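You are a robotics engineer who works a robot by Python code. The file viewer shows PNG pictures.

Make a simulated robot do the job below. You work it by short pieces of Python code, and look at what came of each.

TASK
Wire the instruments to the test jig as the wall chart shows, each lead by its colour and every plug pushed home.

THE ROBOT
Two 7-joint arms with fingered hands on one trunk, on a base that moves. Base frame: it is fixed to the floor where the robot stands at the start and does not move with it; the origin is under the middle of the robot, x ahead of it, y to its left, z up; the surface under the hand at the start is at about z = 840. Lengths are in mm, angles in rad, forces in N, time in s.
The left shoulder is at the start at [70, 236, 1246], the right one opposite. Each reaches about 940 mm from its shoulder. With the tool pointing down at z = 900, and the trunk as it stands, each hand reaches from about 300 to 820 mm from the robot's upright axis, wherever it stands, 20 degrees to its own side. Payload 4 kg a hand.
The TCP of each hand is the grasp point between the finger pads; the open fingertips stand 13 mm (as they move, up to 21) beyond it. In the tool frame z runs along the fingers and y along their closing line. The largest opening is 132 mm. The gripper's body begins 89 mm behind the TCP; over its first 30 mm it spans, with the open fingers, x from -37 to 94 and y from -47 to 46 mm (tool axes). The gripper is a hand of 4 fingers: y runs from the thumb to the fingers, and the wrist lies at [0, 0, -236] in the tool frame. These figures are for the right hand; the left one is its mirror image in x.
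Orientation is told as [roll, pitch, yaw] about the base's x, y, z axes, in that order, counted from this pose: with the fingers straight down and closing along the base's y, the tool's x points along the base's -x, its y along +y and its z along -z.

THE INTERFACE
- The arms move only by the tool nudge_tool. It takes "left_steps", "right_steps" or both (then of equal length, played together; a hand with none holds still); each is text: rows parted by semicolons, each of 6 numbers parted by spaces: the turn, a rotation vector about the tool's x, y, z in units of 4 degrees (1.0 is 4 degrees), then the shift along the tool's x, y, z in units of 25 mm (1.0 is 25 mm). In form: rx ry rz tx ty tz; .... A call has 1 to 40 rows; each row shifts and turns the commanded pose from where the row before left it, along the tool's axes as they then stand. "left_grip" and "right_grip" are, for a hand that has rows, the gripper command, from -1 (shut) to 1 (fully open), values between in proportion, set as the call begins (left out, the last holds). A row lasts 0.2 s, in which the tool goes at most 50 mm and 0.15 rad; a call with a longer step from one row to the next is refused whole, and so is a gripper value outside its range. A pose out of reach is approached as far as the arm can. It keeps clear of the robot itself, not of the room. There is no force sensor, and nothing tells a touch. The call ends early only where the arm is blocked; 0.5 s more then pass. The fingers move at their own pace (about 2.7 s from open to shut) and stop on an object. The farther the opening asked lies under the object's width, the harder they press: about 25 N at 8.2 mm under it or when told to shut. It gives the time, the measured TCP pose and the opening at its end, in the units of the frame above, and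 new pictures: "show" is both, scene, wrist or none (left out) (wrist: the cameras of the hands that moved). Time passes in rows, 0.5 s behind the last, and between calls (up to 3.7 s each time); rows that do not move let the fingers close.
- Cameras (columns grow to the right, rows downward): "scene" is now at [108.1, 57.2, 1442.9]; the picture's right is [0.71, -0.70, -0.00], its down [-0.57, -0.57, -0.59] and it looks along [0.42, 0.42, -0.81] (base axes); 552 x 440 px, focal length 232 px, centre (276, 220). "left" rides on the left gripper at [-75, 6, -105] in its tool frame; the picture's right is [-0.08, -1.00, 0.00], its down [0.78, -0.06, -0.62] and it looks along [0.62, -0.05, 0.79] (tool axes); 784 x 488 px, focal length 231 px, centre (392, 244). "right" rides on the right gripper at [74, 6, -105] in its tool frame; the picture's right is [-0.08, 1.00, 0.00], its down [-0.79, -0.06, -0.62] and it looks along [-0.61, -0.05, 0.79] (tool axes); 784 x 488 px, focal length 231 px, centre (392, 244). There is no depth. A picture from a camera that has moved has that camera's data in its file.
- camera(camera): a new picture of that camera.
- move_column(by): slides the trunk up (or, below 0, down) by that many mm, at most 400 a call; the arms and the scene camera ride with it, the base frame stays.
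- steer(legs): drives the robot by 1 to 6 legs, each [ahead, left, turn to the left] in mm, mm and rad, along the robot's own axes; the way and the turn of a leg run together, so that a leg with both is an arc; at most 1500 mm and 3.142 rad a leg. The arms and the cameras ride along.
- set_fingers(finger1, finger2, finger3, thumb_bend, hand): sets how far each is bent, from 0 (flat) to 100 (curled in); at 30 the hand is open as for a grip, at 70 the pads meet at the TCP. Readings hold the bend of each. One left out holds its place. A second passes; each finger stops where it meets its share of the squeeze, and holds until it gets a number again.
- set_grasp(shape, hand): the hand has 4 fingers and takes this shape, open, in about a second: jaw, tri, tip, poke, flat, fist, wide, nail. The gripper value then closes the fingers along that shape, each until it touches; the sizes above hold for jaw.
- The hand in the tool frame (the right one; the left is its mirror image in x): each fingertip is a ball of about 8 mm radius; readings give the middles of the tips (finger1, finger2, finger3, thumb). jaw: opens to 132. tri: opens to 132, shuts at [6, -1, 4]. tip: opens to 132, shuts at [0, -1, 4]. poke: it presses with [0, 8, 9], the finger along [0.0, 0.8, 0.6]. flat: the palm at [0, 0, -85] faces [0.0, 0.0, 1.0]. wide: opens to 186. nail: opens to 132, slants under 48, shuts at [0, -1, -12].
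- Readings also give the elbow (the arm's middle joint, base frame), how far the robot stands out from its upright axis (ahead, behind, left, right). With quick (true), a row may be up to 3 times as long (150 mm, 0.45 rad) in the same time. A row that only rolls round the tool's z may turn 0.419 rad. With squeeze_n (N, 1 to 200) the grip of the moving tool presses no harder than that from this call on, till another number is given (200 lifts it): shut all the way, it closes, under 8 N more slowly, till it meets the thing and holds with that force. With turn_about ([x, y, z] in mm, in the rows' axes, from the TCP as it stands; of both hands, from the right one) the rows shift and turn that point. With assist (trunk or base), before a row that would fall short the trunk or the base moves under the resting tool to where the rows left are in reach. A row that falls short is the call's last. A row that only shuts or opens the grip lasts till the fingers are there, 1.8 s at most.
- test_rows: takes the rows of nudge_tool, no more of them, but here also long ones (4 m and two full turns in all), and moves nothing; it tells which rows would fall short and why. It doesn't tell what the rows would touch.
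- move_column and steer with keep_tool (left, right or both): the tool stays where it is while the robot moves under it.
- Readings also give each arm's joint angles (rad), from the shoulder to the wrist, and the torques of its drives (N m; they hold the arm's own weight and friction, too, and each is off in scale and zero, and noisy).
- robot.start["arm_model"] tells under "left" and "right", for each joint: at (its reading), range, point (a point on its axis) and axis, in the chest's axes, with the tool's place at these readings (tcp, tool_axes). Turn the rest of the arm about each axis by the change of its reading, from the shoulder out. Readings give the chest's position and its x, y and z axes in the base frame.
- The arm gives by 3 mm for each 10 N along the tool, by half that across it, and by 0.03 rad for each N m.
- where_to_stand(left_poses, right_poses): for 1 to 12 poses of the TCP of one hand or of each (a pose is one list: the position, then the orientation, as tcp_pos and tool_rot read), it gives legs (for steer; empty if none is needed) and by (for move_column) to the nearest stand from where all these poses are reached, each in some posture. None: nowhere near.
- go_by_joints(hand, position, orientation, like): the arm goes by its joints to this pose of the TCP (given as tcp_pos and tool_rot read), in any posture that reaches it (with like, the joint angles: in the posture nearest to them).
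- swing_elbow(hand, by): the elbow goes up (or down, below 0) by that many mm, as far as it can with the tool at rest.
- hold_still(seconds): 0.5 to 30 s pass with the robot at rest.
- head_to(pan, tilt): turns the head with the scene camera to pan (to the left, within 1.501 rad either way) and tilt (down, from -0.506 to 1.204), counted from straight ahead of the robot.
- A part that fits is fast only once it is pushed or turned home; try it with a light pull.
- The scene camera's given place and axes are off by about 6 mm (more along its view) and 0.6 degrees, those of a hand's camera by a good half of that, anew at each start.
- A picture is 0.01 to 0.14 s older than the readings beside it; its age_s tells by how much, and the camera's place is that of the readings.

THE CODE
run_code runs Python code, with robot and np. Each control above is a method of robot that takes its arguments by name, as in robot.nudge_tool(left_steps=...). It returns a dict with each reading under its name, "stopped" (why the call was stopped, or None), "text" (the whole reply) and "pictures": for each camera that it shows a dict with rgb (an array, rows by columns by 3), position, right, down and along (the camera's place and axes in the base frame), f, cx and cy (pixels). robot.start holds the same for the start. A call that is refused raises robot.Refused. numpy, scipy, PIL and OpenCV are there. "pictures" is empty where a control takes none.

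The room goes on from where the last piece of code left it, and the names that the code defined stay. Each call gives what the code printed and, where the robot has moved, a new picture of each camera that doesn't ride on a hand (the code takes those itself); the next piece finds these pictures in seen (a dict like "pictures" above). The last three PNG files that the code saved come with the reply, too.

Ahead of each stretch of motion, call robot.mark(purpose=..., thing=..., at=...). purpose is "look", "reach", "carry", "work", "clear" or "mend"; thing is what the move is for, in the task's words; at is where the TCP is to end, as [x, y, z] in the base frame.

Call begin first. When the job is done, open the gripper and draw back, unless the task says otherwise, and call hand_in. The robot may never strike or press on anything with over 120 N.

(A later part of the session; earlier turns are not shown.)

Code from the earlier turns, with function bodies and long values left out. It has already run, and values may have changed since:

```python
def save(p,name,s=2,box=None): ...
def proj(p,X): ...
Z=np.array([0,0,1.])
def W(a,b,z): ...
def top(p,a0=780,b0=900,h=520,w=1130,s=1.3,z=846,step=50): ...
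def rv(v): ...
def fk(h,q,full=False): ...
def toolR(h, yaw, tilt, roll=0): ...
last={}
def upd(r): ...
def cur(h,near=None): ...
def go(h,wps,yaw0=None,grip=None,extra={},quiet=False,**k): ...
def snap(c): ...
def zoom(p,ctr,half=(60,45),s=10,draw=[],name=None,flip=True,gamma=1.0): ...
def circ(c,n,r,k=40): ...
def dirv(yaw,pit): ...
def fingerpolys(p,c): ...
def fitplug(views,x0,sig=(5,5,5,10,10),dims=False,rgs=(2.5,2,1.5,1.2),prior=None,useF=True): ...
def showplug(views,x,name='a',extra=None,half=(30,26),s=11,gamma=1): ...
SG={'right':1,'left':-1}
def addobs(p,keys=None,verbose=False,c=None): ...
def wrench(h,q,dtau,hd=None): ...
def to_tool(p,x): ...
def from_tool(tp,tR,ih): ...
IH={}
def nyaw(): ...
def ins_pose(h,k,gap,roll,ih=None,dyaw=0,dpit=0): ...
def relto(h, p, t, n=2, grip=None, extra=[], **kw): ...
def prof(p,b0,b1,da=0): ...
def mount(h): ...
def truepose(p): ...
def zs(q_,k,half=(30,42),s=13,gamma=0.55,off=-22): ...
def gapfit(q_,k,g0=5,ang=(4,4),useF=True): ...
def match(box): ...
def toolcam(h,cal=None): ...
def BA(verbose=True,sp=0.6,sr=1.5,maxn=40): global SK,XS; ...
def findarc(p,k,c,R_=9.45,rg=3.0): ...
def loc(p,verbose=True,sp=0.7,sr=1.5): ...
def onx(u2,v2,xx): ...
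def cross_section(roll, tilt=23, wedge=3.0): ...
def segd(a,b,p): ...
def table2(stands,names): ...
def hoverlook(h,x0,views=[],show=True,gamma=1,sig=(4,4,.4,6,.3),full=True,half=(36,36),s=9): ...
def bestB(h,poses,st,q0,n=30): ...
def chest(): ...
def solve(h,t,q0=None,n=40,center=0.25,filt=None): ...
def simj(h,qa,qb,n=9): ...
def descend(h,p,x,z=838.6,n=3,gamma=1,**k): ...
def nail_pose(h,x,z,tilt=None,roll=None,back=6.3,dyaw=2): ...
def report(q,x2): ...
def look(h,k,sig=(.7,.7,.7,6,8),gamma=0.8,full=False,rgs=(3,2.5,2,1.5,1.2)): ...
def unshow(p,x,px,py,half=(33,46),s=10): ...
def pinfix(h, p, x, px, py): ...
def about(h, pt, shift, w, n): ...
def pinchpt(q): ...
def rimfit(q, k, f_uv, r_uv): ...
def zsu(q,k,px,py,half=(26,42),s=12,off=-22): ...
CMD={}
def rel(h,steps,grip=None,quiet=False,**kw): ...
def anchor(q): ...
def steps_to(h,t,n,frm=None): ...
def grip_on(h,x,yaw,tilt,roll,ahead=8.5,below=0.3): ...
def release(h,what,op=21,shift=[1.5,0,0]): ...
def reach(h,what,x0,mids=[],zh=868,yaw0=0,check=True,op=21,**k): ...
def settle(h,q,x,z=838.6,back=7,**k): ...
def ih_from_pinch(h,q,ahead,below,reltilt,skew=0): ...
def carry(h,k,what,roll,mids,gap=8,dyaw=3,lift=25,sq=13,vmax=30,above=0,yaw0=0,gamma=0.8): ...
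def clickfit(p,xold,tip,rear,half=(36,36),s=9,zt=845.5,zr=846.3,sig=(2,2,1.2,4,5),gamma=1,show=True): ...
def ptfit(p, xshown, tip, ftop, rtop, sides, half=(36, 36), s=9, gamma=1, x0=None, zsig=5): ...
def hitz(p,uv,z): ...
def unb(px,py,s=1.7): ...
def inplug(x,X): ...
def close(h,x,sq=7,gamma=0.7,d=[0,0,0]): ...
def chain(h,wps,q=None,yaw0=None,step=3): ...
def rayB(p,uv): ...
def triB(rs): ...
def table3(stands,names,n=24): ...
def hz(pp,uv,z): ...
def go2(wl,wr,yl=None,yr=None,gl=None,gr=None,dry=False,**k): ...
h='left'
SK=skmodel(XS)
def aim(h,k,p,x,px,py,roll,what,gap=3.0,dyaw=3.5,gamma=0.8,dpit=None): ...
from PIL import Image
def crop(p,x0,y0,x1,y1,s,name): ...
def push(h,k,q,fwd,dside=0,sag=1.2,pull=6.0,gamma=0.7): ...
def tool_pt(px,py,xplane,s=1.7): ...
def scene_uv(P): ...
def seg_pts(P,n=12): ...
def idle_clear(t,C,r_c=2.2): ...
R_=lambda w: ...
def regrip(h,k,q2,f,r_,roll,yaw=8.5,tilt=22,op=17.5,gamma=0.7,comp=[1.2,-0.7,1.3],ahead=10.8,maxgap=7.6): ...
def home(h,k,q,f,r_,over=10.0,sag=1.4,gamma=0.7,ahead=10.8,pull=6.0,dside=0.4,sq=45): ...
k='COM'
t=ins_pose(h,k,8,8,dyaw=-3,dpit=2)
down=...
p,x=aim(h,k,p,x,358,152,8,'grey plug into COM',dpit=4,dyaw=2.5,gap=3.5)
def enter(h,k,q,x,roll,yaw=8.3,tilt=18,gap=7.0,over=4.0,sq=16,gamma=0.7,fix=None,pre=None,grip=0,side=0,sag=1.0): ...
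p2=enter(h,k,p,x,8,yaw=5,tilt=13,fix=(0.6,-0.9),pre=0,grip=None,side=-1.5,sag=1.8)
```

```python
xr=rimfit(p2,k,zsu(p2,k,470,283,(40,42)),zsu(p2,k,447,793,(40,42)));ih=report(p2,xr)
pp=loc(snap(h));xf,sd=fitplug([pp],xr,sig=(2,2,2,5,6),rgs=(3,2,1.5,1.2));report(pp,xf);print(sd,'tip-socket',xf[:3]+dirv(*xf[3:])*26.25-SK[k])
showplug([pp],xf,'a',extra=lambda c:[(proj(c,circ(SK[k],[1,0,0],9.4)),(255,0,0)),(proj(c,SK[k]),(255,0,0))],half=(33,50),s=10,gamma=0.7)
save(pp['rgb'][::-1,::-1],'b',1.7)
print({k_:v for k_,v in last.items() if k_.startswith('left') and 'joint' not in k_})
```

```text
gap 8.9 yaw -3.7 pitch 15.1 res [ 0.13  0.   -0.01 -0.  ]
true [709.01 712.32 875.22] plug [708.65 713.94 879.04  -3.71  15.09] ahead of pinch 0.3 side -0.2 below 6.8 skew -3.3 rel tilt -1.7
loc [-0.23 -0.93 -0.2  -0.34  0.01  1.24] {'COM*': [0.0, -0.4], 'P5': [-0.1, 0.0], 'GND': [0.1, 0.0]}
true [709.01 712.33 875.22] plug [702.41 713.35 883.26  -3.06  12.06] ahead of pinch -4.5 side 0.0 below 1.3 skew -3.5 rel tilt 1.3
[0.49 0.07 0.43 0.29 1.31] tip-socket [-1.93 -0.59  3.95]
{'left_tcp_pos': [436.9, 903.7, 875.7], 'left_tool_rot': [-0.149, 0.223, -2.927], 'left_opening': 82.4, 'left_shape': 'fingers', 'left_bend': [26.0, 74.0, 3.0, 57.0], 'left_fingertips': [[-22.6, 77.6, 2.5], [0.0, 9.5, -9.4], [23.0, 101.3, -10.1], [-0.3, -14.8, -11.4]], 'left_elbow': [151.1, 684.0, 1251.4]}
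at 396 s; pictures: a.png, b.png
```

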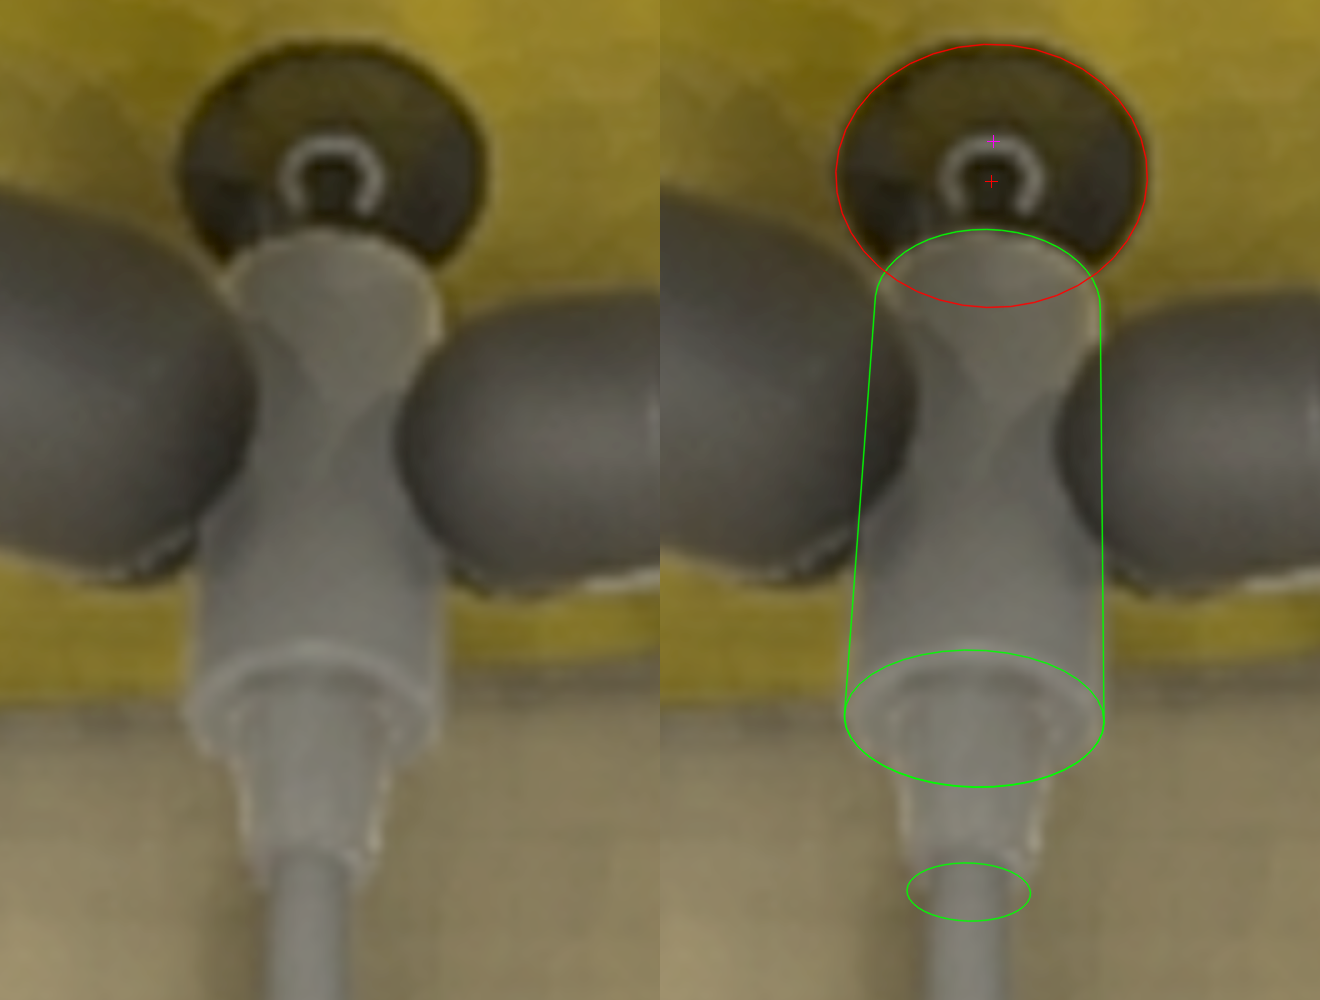

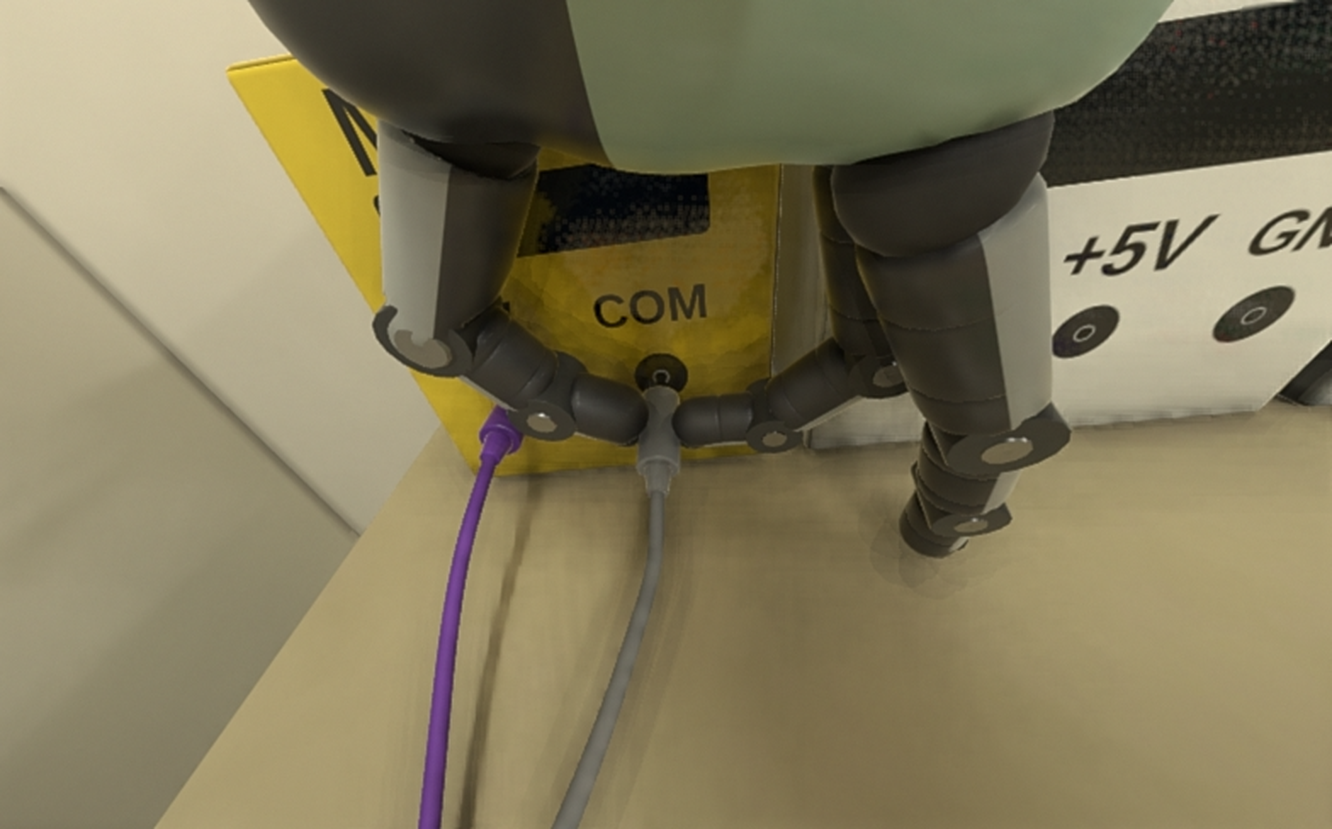

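```python
robot.mark(purpose='mend',thing='grey plug into COM',at=W(712,711,880).tolist())
rel(h,[[0,0,2.0],[0,0,1.8,0,0,-0.8],[1.2,0,0,0,0,-0.8],[1.6,0,0,0,0,-0.4]])
p2=loc(snap(h),False);print(truepose(p2)[0],'cmd',CMD[h][0],last[h+'_bend'])
save(zs(p2,k,(40,42),12,0.7),'a',1)
```

```text
left t 397.3 pose [710.2 712.2 879.6  -6.9  13.2   8.5] open 82.5 q [ 1.66  0.8  -2.16  0.77 -0.98  0.28 -0.02] elbow [ 366.  600. 1250.] stopped None
   tips [[-22.6, 77.6, 2.5], [0.1, 8.4, -9.6], [22.8, 101.3, -11.1], [-0.3, -14.8, -11.4]] tq [19.98, -3.18, 5.44, -2.47, 1.28, 0.39, -0.1]
[711.66 712.3  879.73] cmd [713.43 710.57 881.92] [26.0, 74.0, 3.0, 57.0]
at 397 s; pictures: scene, a.png
```

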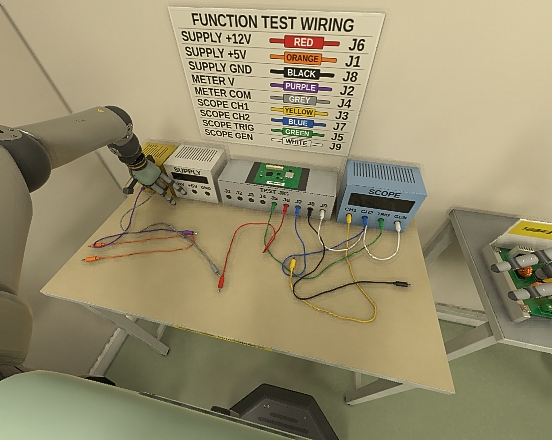

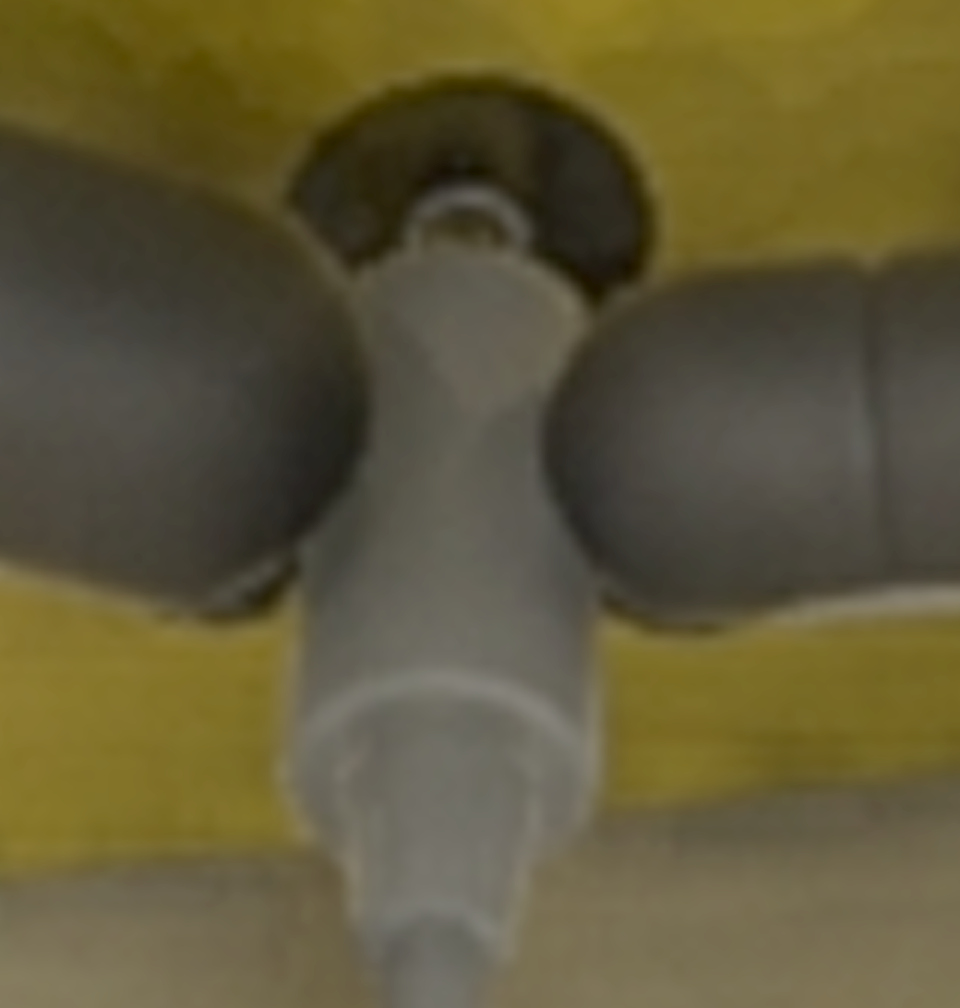

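```python
xr=rimfit(p2,k,zsu(p2,k,468,248,(40,42)),zsu(p2,k,440,683,(40,42)));ih=report(p2,xr)
showplug([p2],xr,'a',extra=lambda c:[(proj(c,circ(SK[k],[1,0,0],9.4)),(255,0,0)),(proj(c,SK[k]),(255,0,0))],half=(33,50),s=10,gamma=0.7)
tp,tR=truepose(p2);print(tp+np.array(last['left_fingertips'])@tR.T)
```

```text
gap 8.6 yaw -4.3 pitch 3.1 res [ 0.14  0.   -0.01 -0.  ]
true [711.66 712.3  879.73] plug [708.24 714.21 883.61  -4.33   3.15] ahead of pinch -1.5 side 0.3 below 6.5 skew -3.0 rel tilt 10.3
[[681.33 639.74 860.94]
 [708.44 702.94 887.78]
 [718.95 608.14 880.78]
 [710.36 725.59 892.81]]
at 397 s; pictures: a.png
```

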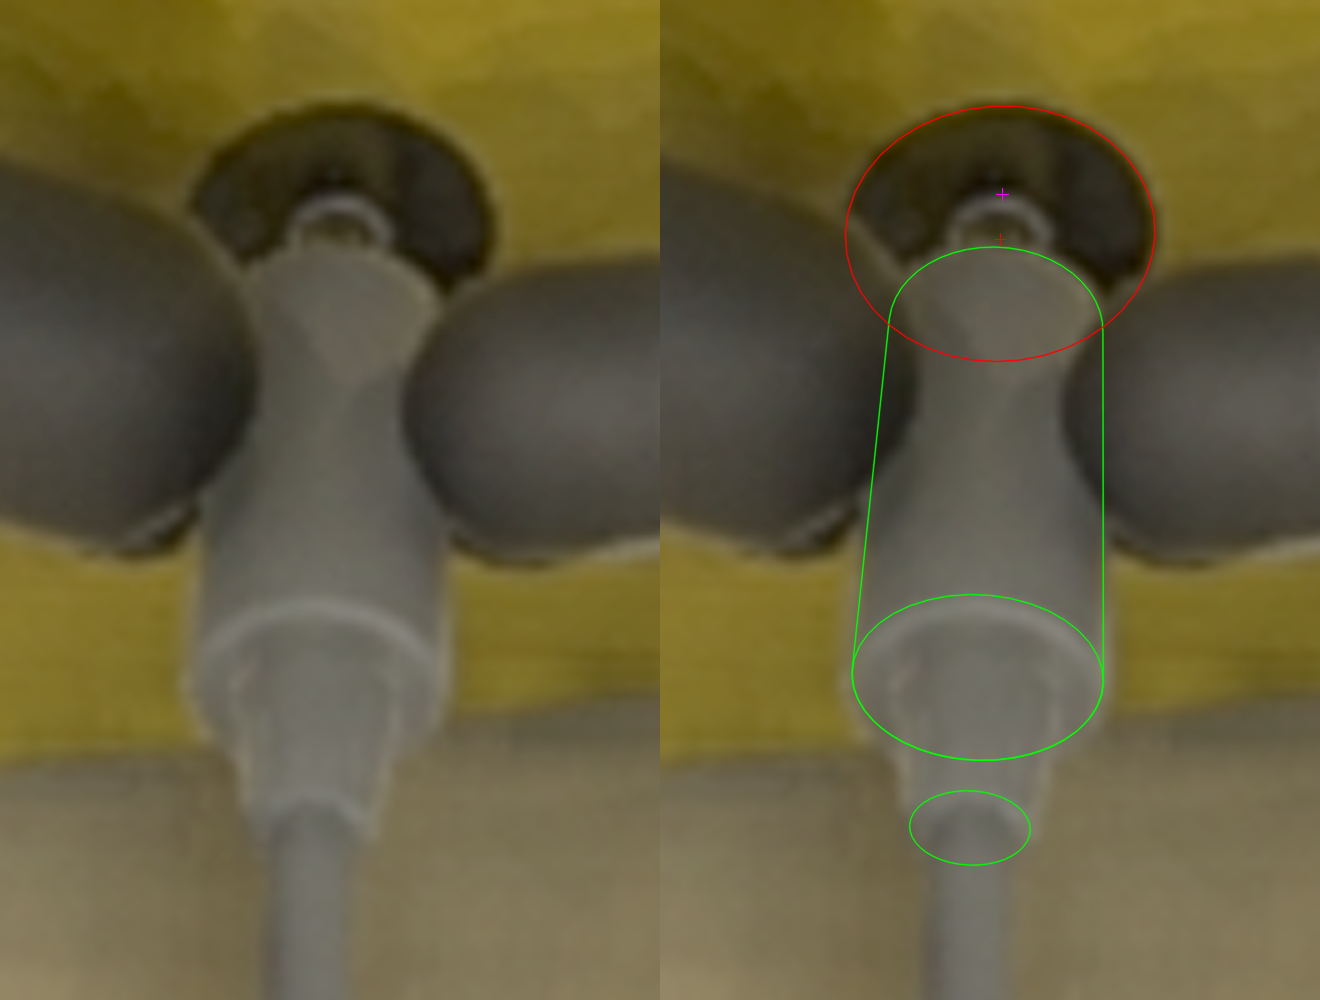

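```python
rel(h,[[-0.3,-0.4,0,0,0,-0.7],[0,-0.4,0,0,0,-0.7],[0.5,-0.3,0,0,0,-0.6],[2.0,-0.3,0.2],[2.2,-0.3,0.3]],grip=0,squeeze_n=18)
p2=loc(snap(h),False);print(truepose(p2)[0],'cmd',CMD[h][0],last[h+'_bend'])
save(zs(p2,k,(40,42),12,0.7),'a',1)
tp,tR=truepose(p2);print(tp+np.array(last['left_fingertips'])@tR.T)
```

```text
left t 399.3 pose [713.  711.6 879.4  -8.7  13.    8.2] open 3.0 q [ 1.65  0.78 -2.17  0.73 -0.97  0.31 -0.06] elbow [ 368.  593. 1247.] stopped None
   tips [[-22.9, 80.8, 2.7], [0.4, 8.2, -10.3], [23.0, 86.3, -0.3], [1.2, -15.2, -10.6]] tq [21.45, -4.43, 6.13, -2.13, 1.82, 0.9, -0.11]
[714.   711.77 880.23] cmd [717.83 708.87 882.42] [23.0, 74.0, 18.0, 57.0]
[[680.69 637.04 861.09]
 [710.67 702.62 889.09]
 [723.15 623.19 873.39]
 [714.84 725.34 892.87]]
at 399 s; pictures: scene, a.png
```

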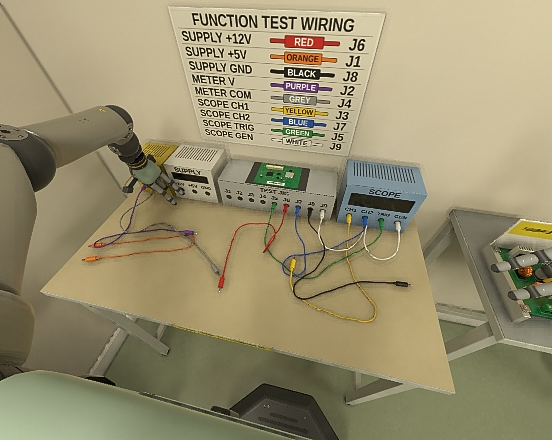

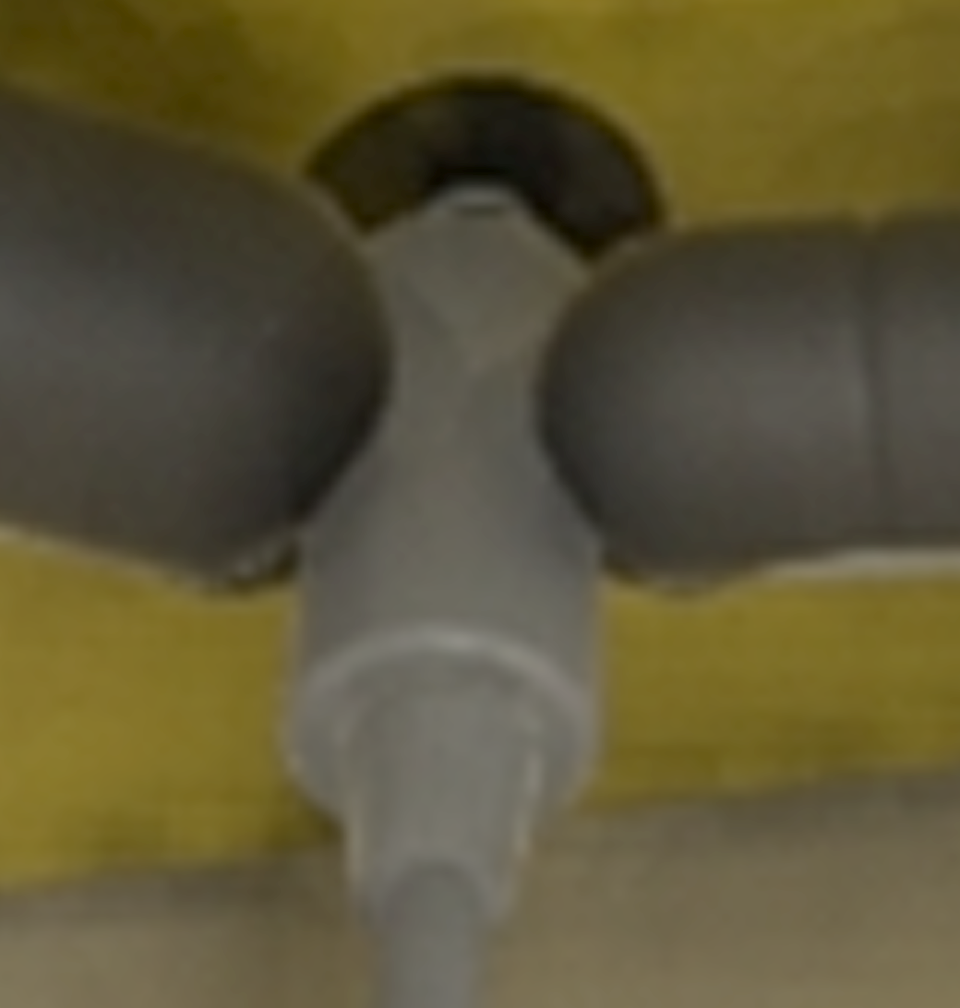

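```python
xr=rimfit(p2,k,zsu(p2,k,478,209,(40,42)),zsu(p2,k,445,638,(40,42)));ih=report(p2,xr)
```

```text
gap 5.4 yaw -6.1 pitch 2.7 res [ 0.17  0.   -0.01 -0.  ]
true [714.   711.77 880.23] plug [711.41 714.55 883.92  -6.11   2.7 ] ahead of pinch -1.7 side -0.2 below 7.0 skew -2.9 rel tilt 10.6
at 399 s; pictures: none, as the robot has not moved
```

```python
robot.mark(purpose='work',thing='grey plug into COM',at=W(711,714,874).tolist())
p4=regrip(h,k,p2,(478,209),(445,638),10,yaw=7.5,tilt=20,op=16.8)
save(p4['rgb'][::-1,::-1],'b',1.7)
```

```text
gap 5.4 yaw -6.1 pitch 2.7 res [ 0.17  0.   -0.01 -0.  ]
true [714.   711.77 880.23] plug [711.41 714.55 883.92  -6.11   2.7 ] ahead of pinch -1.7 side -0.2 below 7.0 skew -2.9 rel tilt 10.6
left t 401.1 pose [703.8 714.5 871.3  -7.7  20.1  10.1] open 17.7 q [ 1.66  0.98 -2.09  1.03 -0.84  0.1   0.  ] elbow [ 321.  640. 1253.] stopped None
   tips [[-22.5, 101.9, -12.0], [1.2, 17.6, -10.7], [23.8, 103.3, -12.1], [-0.8, -17.7, -11.5]] tq [16.97, -1.46, 5.81, -2.26, 0.61, -0.08, -0.06]
true [705.44 714.79 872.39] miss [-0.57 -0.43  0.53]
at 401 s; pictures: scene, a.png, b.png
```

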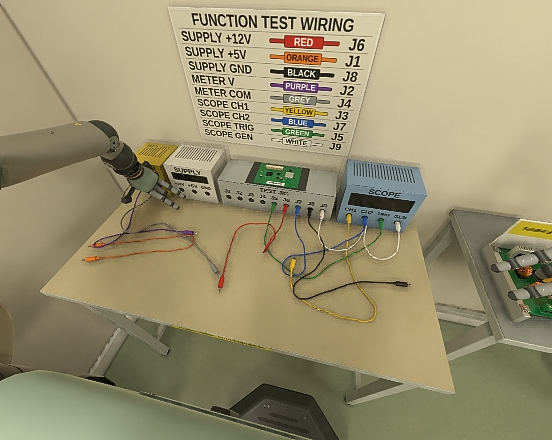

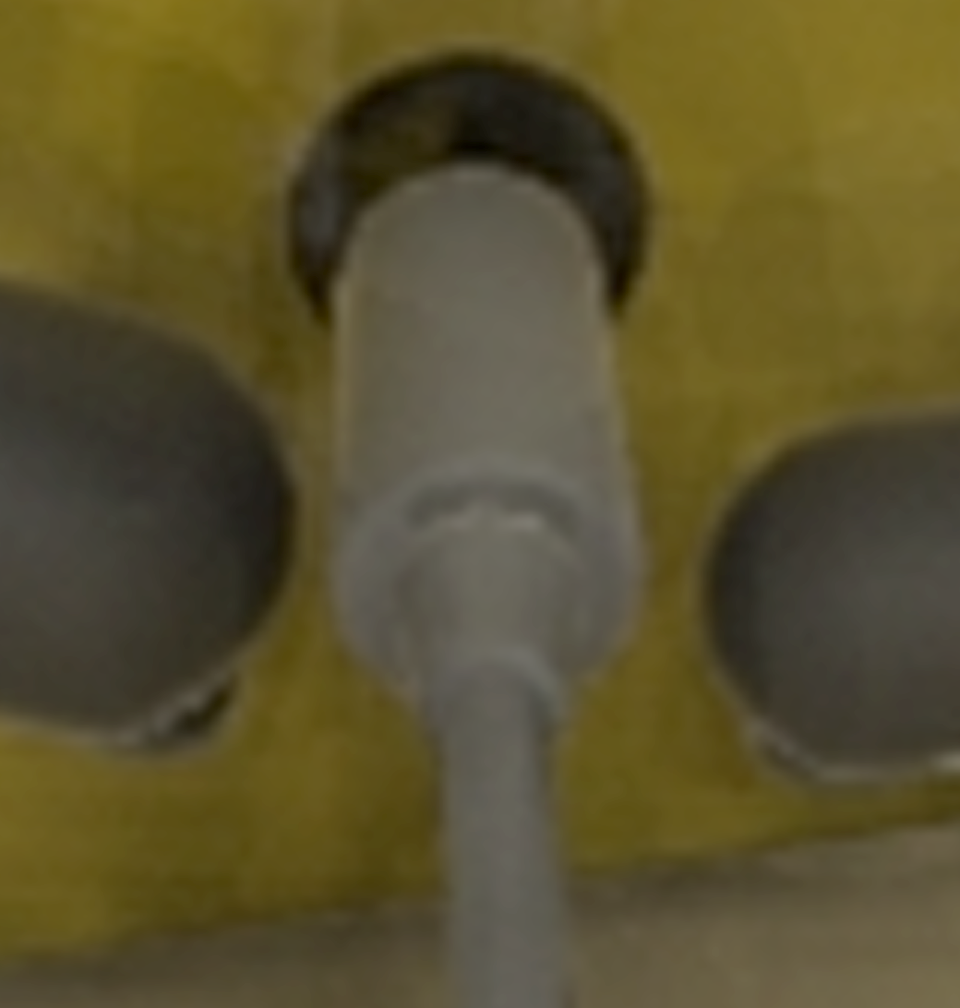

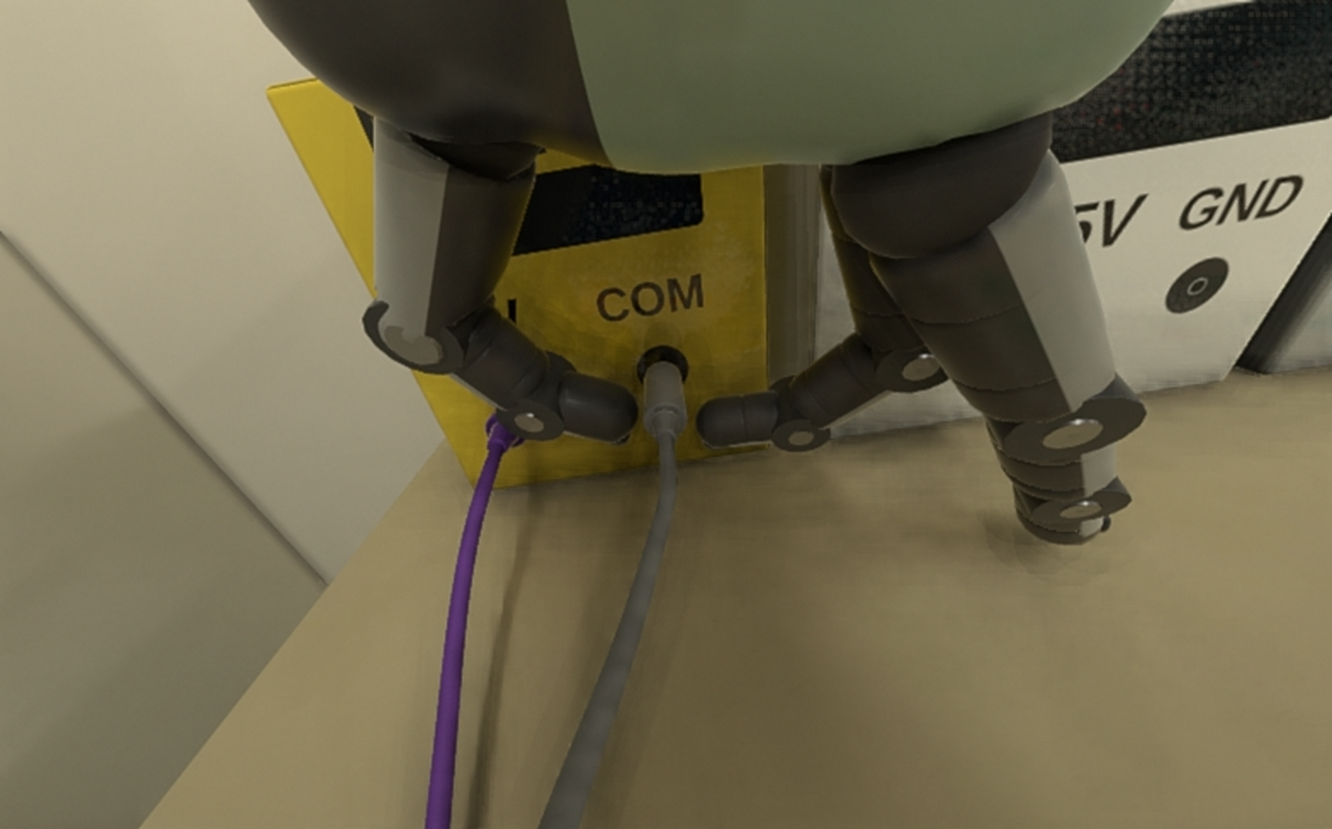

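```python
p6,p8=home(h,k,p4,(476,163),(488,468),dside=-3.5,sag=2.8)
```

```text
gap 4.8 yaw -2.2 pitch 3.5 res [ 0.14 -0.   -0.01  0.  ]
true [705.44 714.79 872.39] plug [711.94 713.26 883.71  -2.22   3.46] ahead of pinch 10.5 side -0.9 below -0.3 skew -6.0 rel tilt 17.7
fix [-0.05 -1.17 -0.01]
held at [705.74 713.11 871.49] wanted [705.4  713.62 872.38] [15.0, 74.0, 8.0, 90.0]
home at [711.92 713.32 874.12]
left t 404.9 pose [708.4 715.  871.1  -7.3  19.6  10.1] open 90.4 q [ 1.65  0.94 -2.09  0.98 -0.86  0.12  0.  ] elbow [ 330.  633. 1251.] stopped None
   tips [[-22.6, 89.3, -2.5], [0.5, 10.3, -11.5], [23.2, 95.3, -6.0], [0.1, -13.0, -14.1]] tq [25.78, -7.32, 11.23, -2.63, 5.13, -0.43, -0.07]
[709.   714.07 871.66] [15.0, 74.0, 7.0, 91.0]
left t 406.0 pose [707.2 713.3 871.6  -7.7  20.2  10. ] open 90.3 q [ 1.66  0.98 -2.08  1.04 -0.85  0.09 -0.  ] elbow [ 317.  641. 1252.] stopped None
   tips [[-22.6, 89.3, -2.5], [0.5, 10.3, -11.5], [23.2, 95.3, -6.0], [0.1, -13.0, -14.1]] tq [15.87, -0.04, 4.71, -1.18, -1.07, 0.64, -0.08]
[706.71 713.77 872.13]
at 406 s; pictures: scene, a.png
```

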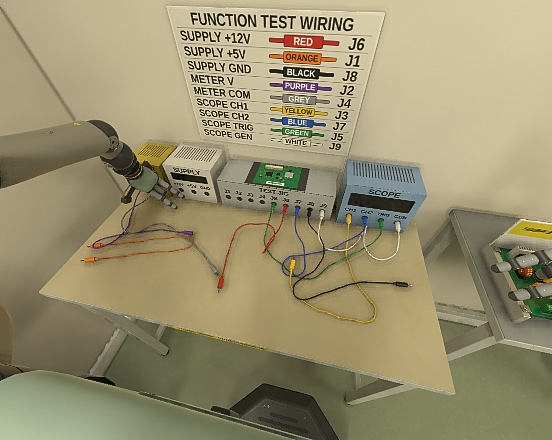

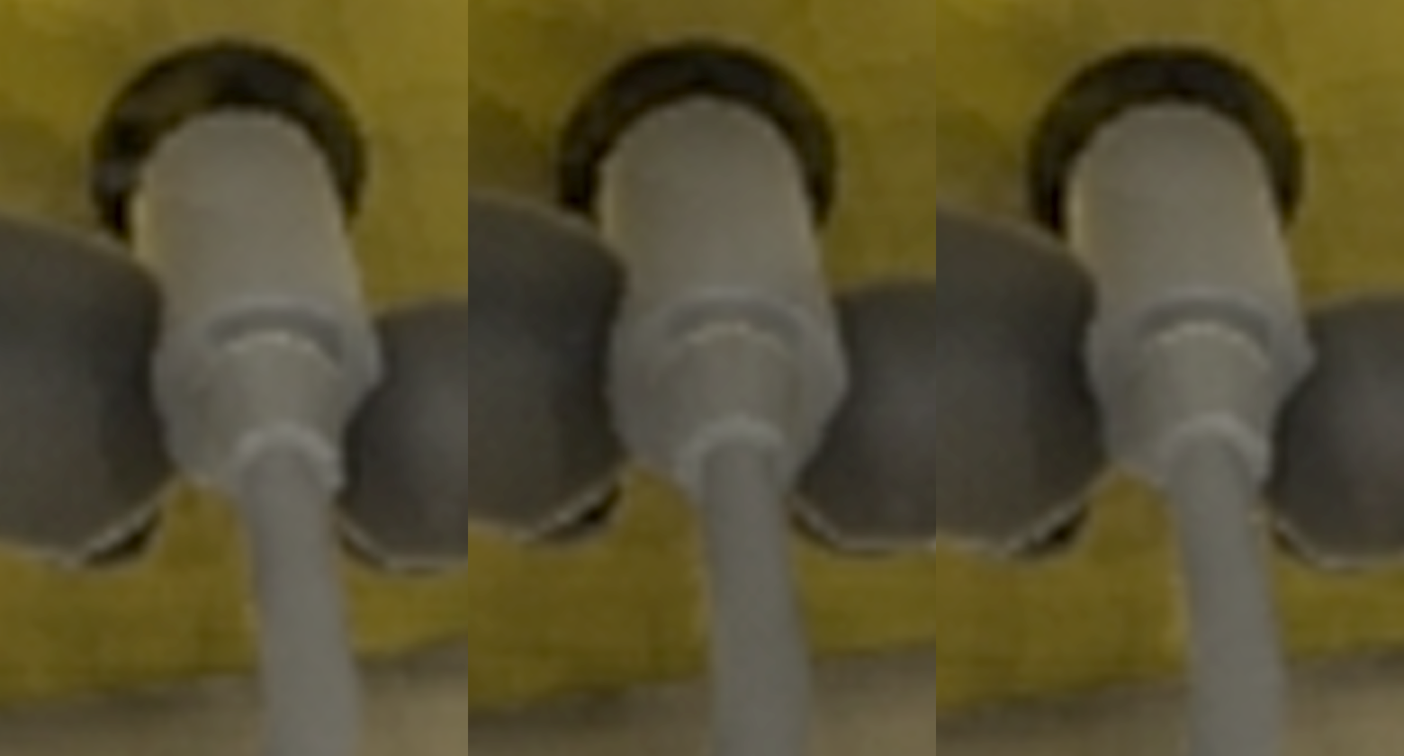

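```python
def fit3(q_,k,f,r_,i):
    u=lambda a:((a[0]-468*i)/0.75,a[1]/0.75)
    xr=rimfit(q_,k,zsu(q_,k,*u(f),(26,42)),zsu(q_,k,*u(r_),(26,42)));report(q_,xr);return xr
fit3(p6,k,(698,97),(728,295),1);fit3(p8,k,(1168,102),(1198,293),2)
print(CMD[h][0])
zoom(p6,(440,245),(70,40),9,name='a',gamma=0.7)
```

```text
gap 1.7 yaw 1.1 pitch -0.6 res [ 0.03 -0.   -0.    0.  ]
true [709.   714.07 871.66] plug [715.06 712.27 884.97   1.13  -0.65] ahead of pinch 10.2 side 0.7 below -1.5 skew -8.1 rel tilt 21.5
gap 1.7 yaw 0.9 pitch -0.3 res [ 0.02 -0.   -0.    0.  ]
true [706.71 713.77 872.13] plug [715.05 712.32 884.89   0.92  -0.35] ahead of pinch 12.6 side 0.5 below -0.9 skew -8.3 rel tilt 21.7
[703.   715.12 872.26]
at 406 s; pictures: a.png
```

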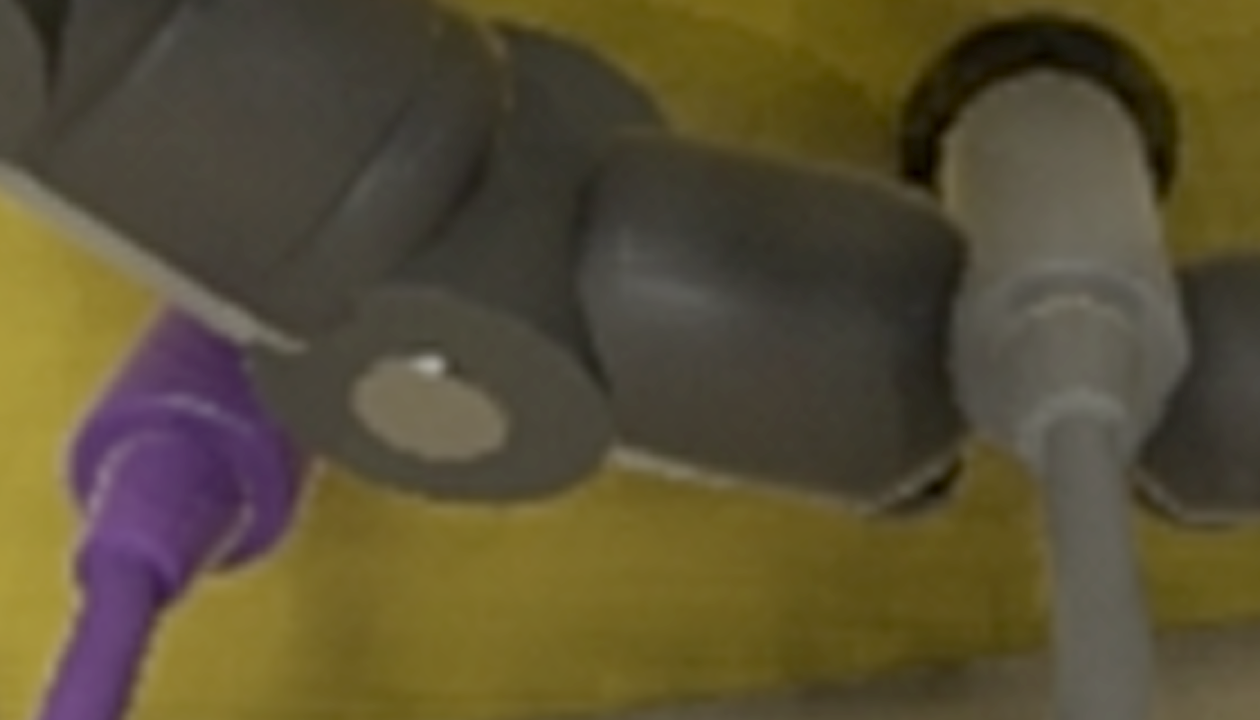

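```python
def push2(h,k,tgt,pull=6.0,gamma=0.7,n=6,back=[0,0,0.6]):
    d=np.array(tgt)-CMD[h][0];rel(h,[d/n]*n)
    q6=loc(snap(h),False);tp=truepose(q6)[0];print(tp,last[h+'_bend']);q8=q6
    if pull:
        d=tp+[-pull,0,0]+back-CMD[h][0];rel(h,[d/3]*3)
        q8=loc(snap(h),False);print(truepose(q8)[0])
    save(np.hstack([zs(q_,k,(26,42),12,gamma) for q_ in (q6,q8)]),'a',1);return q6,q8
p6,p8=push2(h,k,[727.5,708.8,878.3],pull=7,back=[0,1,0.3])
```

```text
left t 407.4 pose [710.4 714.8 872.1  -7.3  19.4  10.1] open 89.7 q [ 1.64  0.92 -2.08  0.96 -0.87  0.12 -0.01] elbow [ 335.  630. 1249.] stopped None
   tips [[-22.6, 89.3, -2.5], [0.5, 10.3, -11.5], [23.2, 95.3, -6.0], [-0.7, -12.5, -15.3]] tq [29.97, -9.48, 13.24, -2.93, 6.7, -0.58, -0.09]
[710.37 714.75 872.19] [15.0, 74.0, 7.0, 92.0]
left t 408.3 pose [707.5 714.7 871.   -7.7  20.3  10. ] open 90.2 q [ 1.65  0.98 -2.07  1.03 -0.85  0.09 -0.01] elbow [ 322.  637. 1249.] stopped None
   tips [[-22.6, 89.3, -2.5], [-0.8, 9.7, -11.1], [23.2, 95.3, -6.0], [-0.7, -12.5, -15.3]] tq [15.55, -0.13, 5.09, -0.48, -0.78, 0.69, -0.12]
[708.26 714.52 871.05]
at 408 s; pictures: scene, a.png
```

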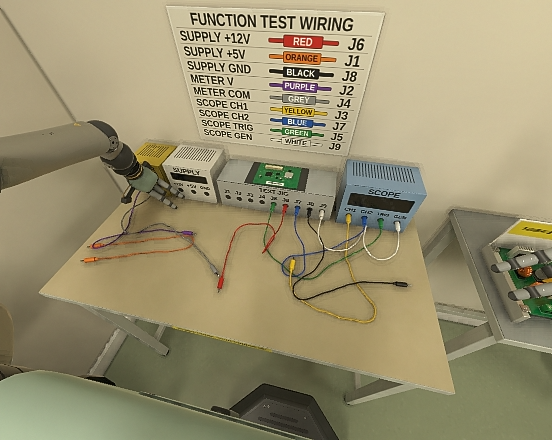

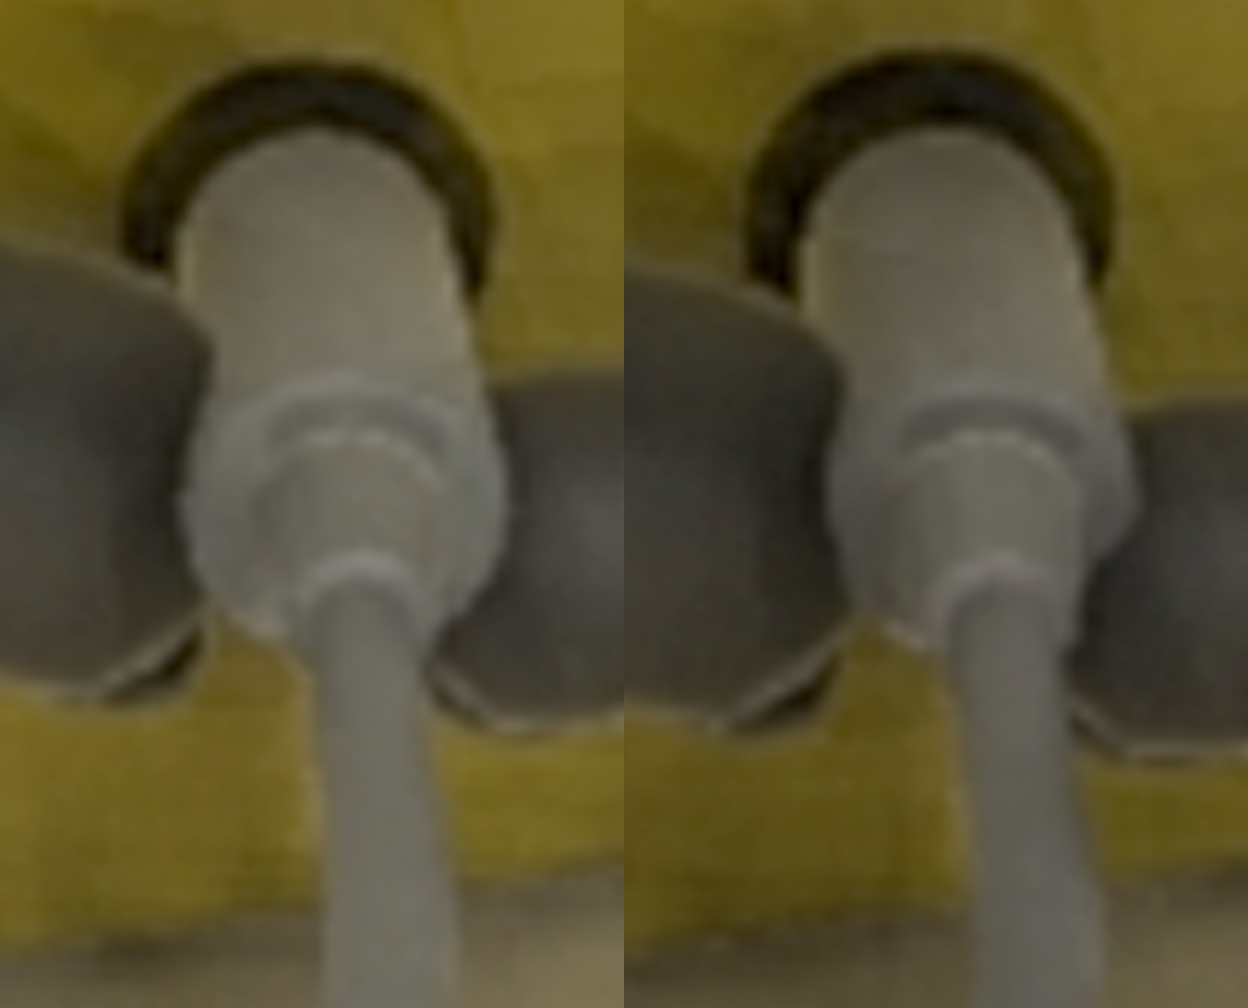

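```python
def force(q,tq,tq0,h='left',wrench=False):
    o,Rc=chest();p,R,pts,axs=fk(h,np.array(q),True);p=o+Rc@(p+R@np.array([0,0,-12.]));pts=o+pts@Rc.T;axs=axs@Rc.T
    J=np.cross(axs,(p-pts)/1000);d=np.array(tq)-tq0
    w=np.array([1,1,1,1,2,2,4.])
    F=np.linalg.lstsq(J*w[:,None],d*w,rcond=None)[0]
    return np.round(F,1),np.round(d-J@F,2)
n0=np.array([16.97,-1.46,5.81,-2.26,0.61,-0.08,-0.06])
print('COM1',force([1.65,0.94,-2.09,0.98,-0.86,0.12,0],[25.78,-7.32,11.23,-2.63,5.13,-0.43,-0.07],n0))
print('COM2',force([1.64,0.92,-2.08,0.96,-0.87,0.12,-0.01],[29.97,-9.48,13.24,-2.93,6.7,-0.58,-0.09],n0))
print('COM pull',force([1.65,0.98,-2.07,1.03,-0.85,0.09,-0.01],[15.55,-0.13,5.09,-0.48,-0.78,0.69,-0.12],n0))
n1=np.array([20.22,0.16,7.34,-0.47,0.85,0.06,-0.02])
print('red1',force([1.59,0.57,-1.95,1.44,-0.68,0.06,0.83],[28.71,0.6,11.93,-6.91,4.09,-3.68,0.25],n1))
print('red2',force([1.59,0.58,-1.94,1.46,-0.69,0.04,0.84],[25.08,0.33,10.27,-5.11,3.03,-2.85,-0.06],n1))
print('red pull',force([1.61,0.6,-1.96,1.5,-0.66,0.02,0.86],[17.44,-0.73,6.39,2.77,-0.14,1.96,0.01],n1))
n2=np.array([19.11,-0.01,7.53,-0.13,1.05,0.13,-0.04])
print('green',force([1.59,0.65,-1.95,1.46,-0.69,0.08,0.78],[27.63,1.21,11.77,-5.76,3.79,-3.58,-0.01],n2))
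print('green enter',force([1.62,0.63,-1.96,1.44,-0.74,0.14,0.81],[22.79,-0.86,9.7,-2.99,2.53,-1.39,-0.07],n2))
pp=loc(snap(h));save(pp['rgb'][::-1,::-1],'b',1.7)
pr=snap('right');im=Image.fromarray(pr['rgb'][255:330,640:740][::-1,::-1]).resize((1200,900),Image.BICUBIC);im.save('c.png')
```

```text
COM1 (array([13.7, -1.5,  5.7]), array([ 0.37, -0.18, -0.77,  0.25,  0.04, -0.05, -0.01]))
COM2 (array([17.9, -2.3,  9.8]), array([ 0.56, -0.43, -1.21,  0.29,  0.01, -0.1 , -0.03]))
COM pull (array([-6.9, -2.8,  2. ]), array([-0.09,  0.62,  0.22,  0.5 ,  0.18,  0.04, -0.06]))
red1 (array([19.4, -2. ,  1.2]), array([ 0.67, -0.99, -0.3 ,  0.46, -0.42, -0.55,  0.27]))
red2 (array([15. , -2. , -1.6]), array([ 0.33, -0.68,  0.07,  0.46, -0.36, -0.51, -0.04]))
red pull (array([-9. , -0.1,  1.3]), array([-0.31,  0.39,  0.2 , -0.33,  0.15,  0.28,  0.03]))
green (array([16.7,  0.8,  2.7]), array([ 0.72, -0.87, -0.36,  0.92, -0.39, -0.74,  0.03]))
green enter (array([ 8.7, -1.5,  0.2]), array([ 0.44, -0.85, -0.15, -0.13, -0.34, -0.2 , -0.03]))
loc [-0.02 -0.83 -0.47 -0.72  0.06  0.78] {'COM*': [-0.1, -0.3], 'P5*': [-0.2, 0.0], 'GND': [0.0, 0.0]}
at 408 s; pictures: b.png, c.png
```

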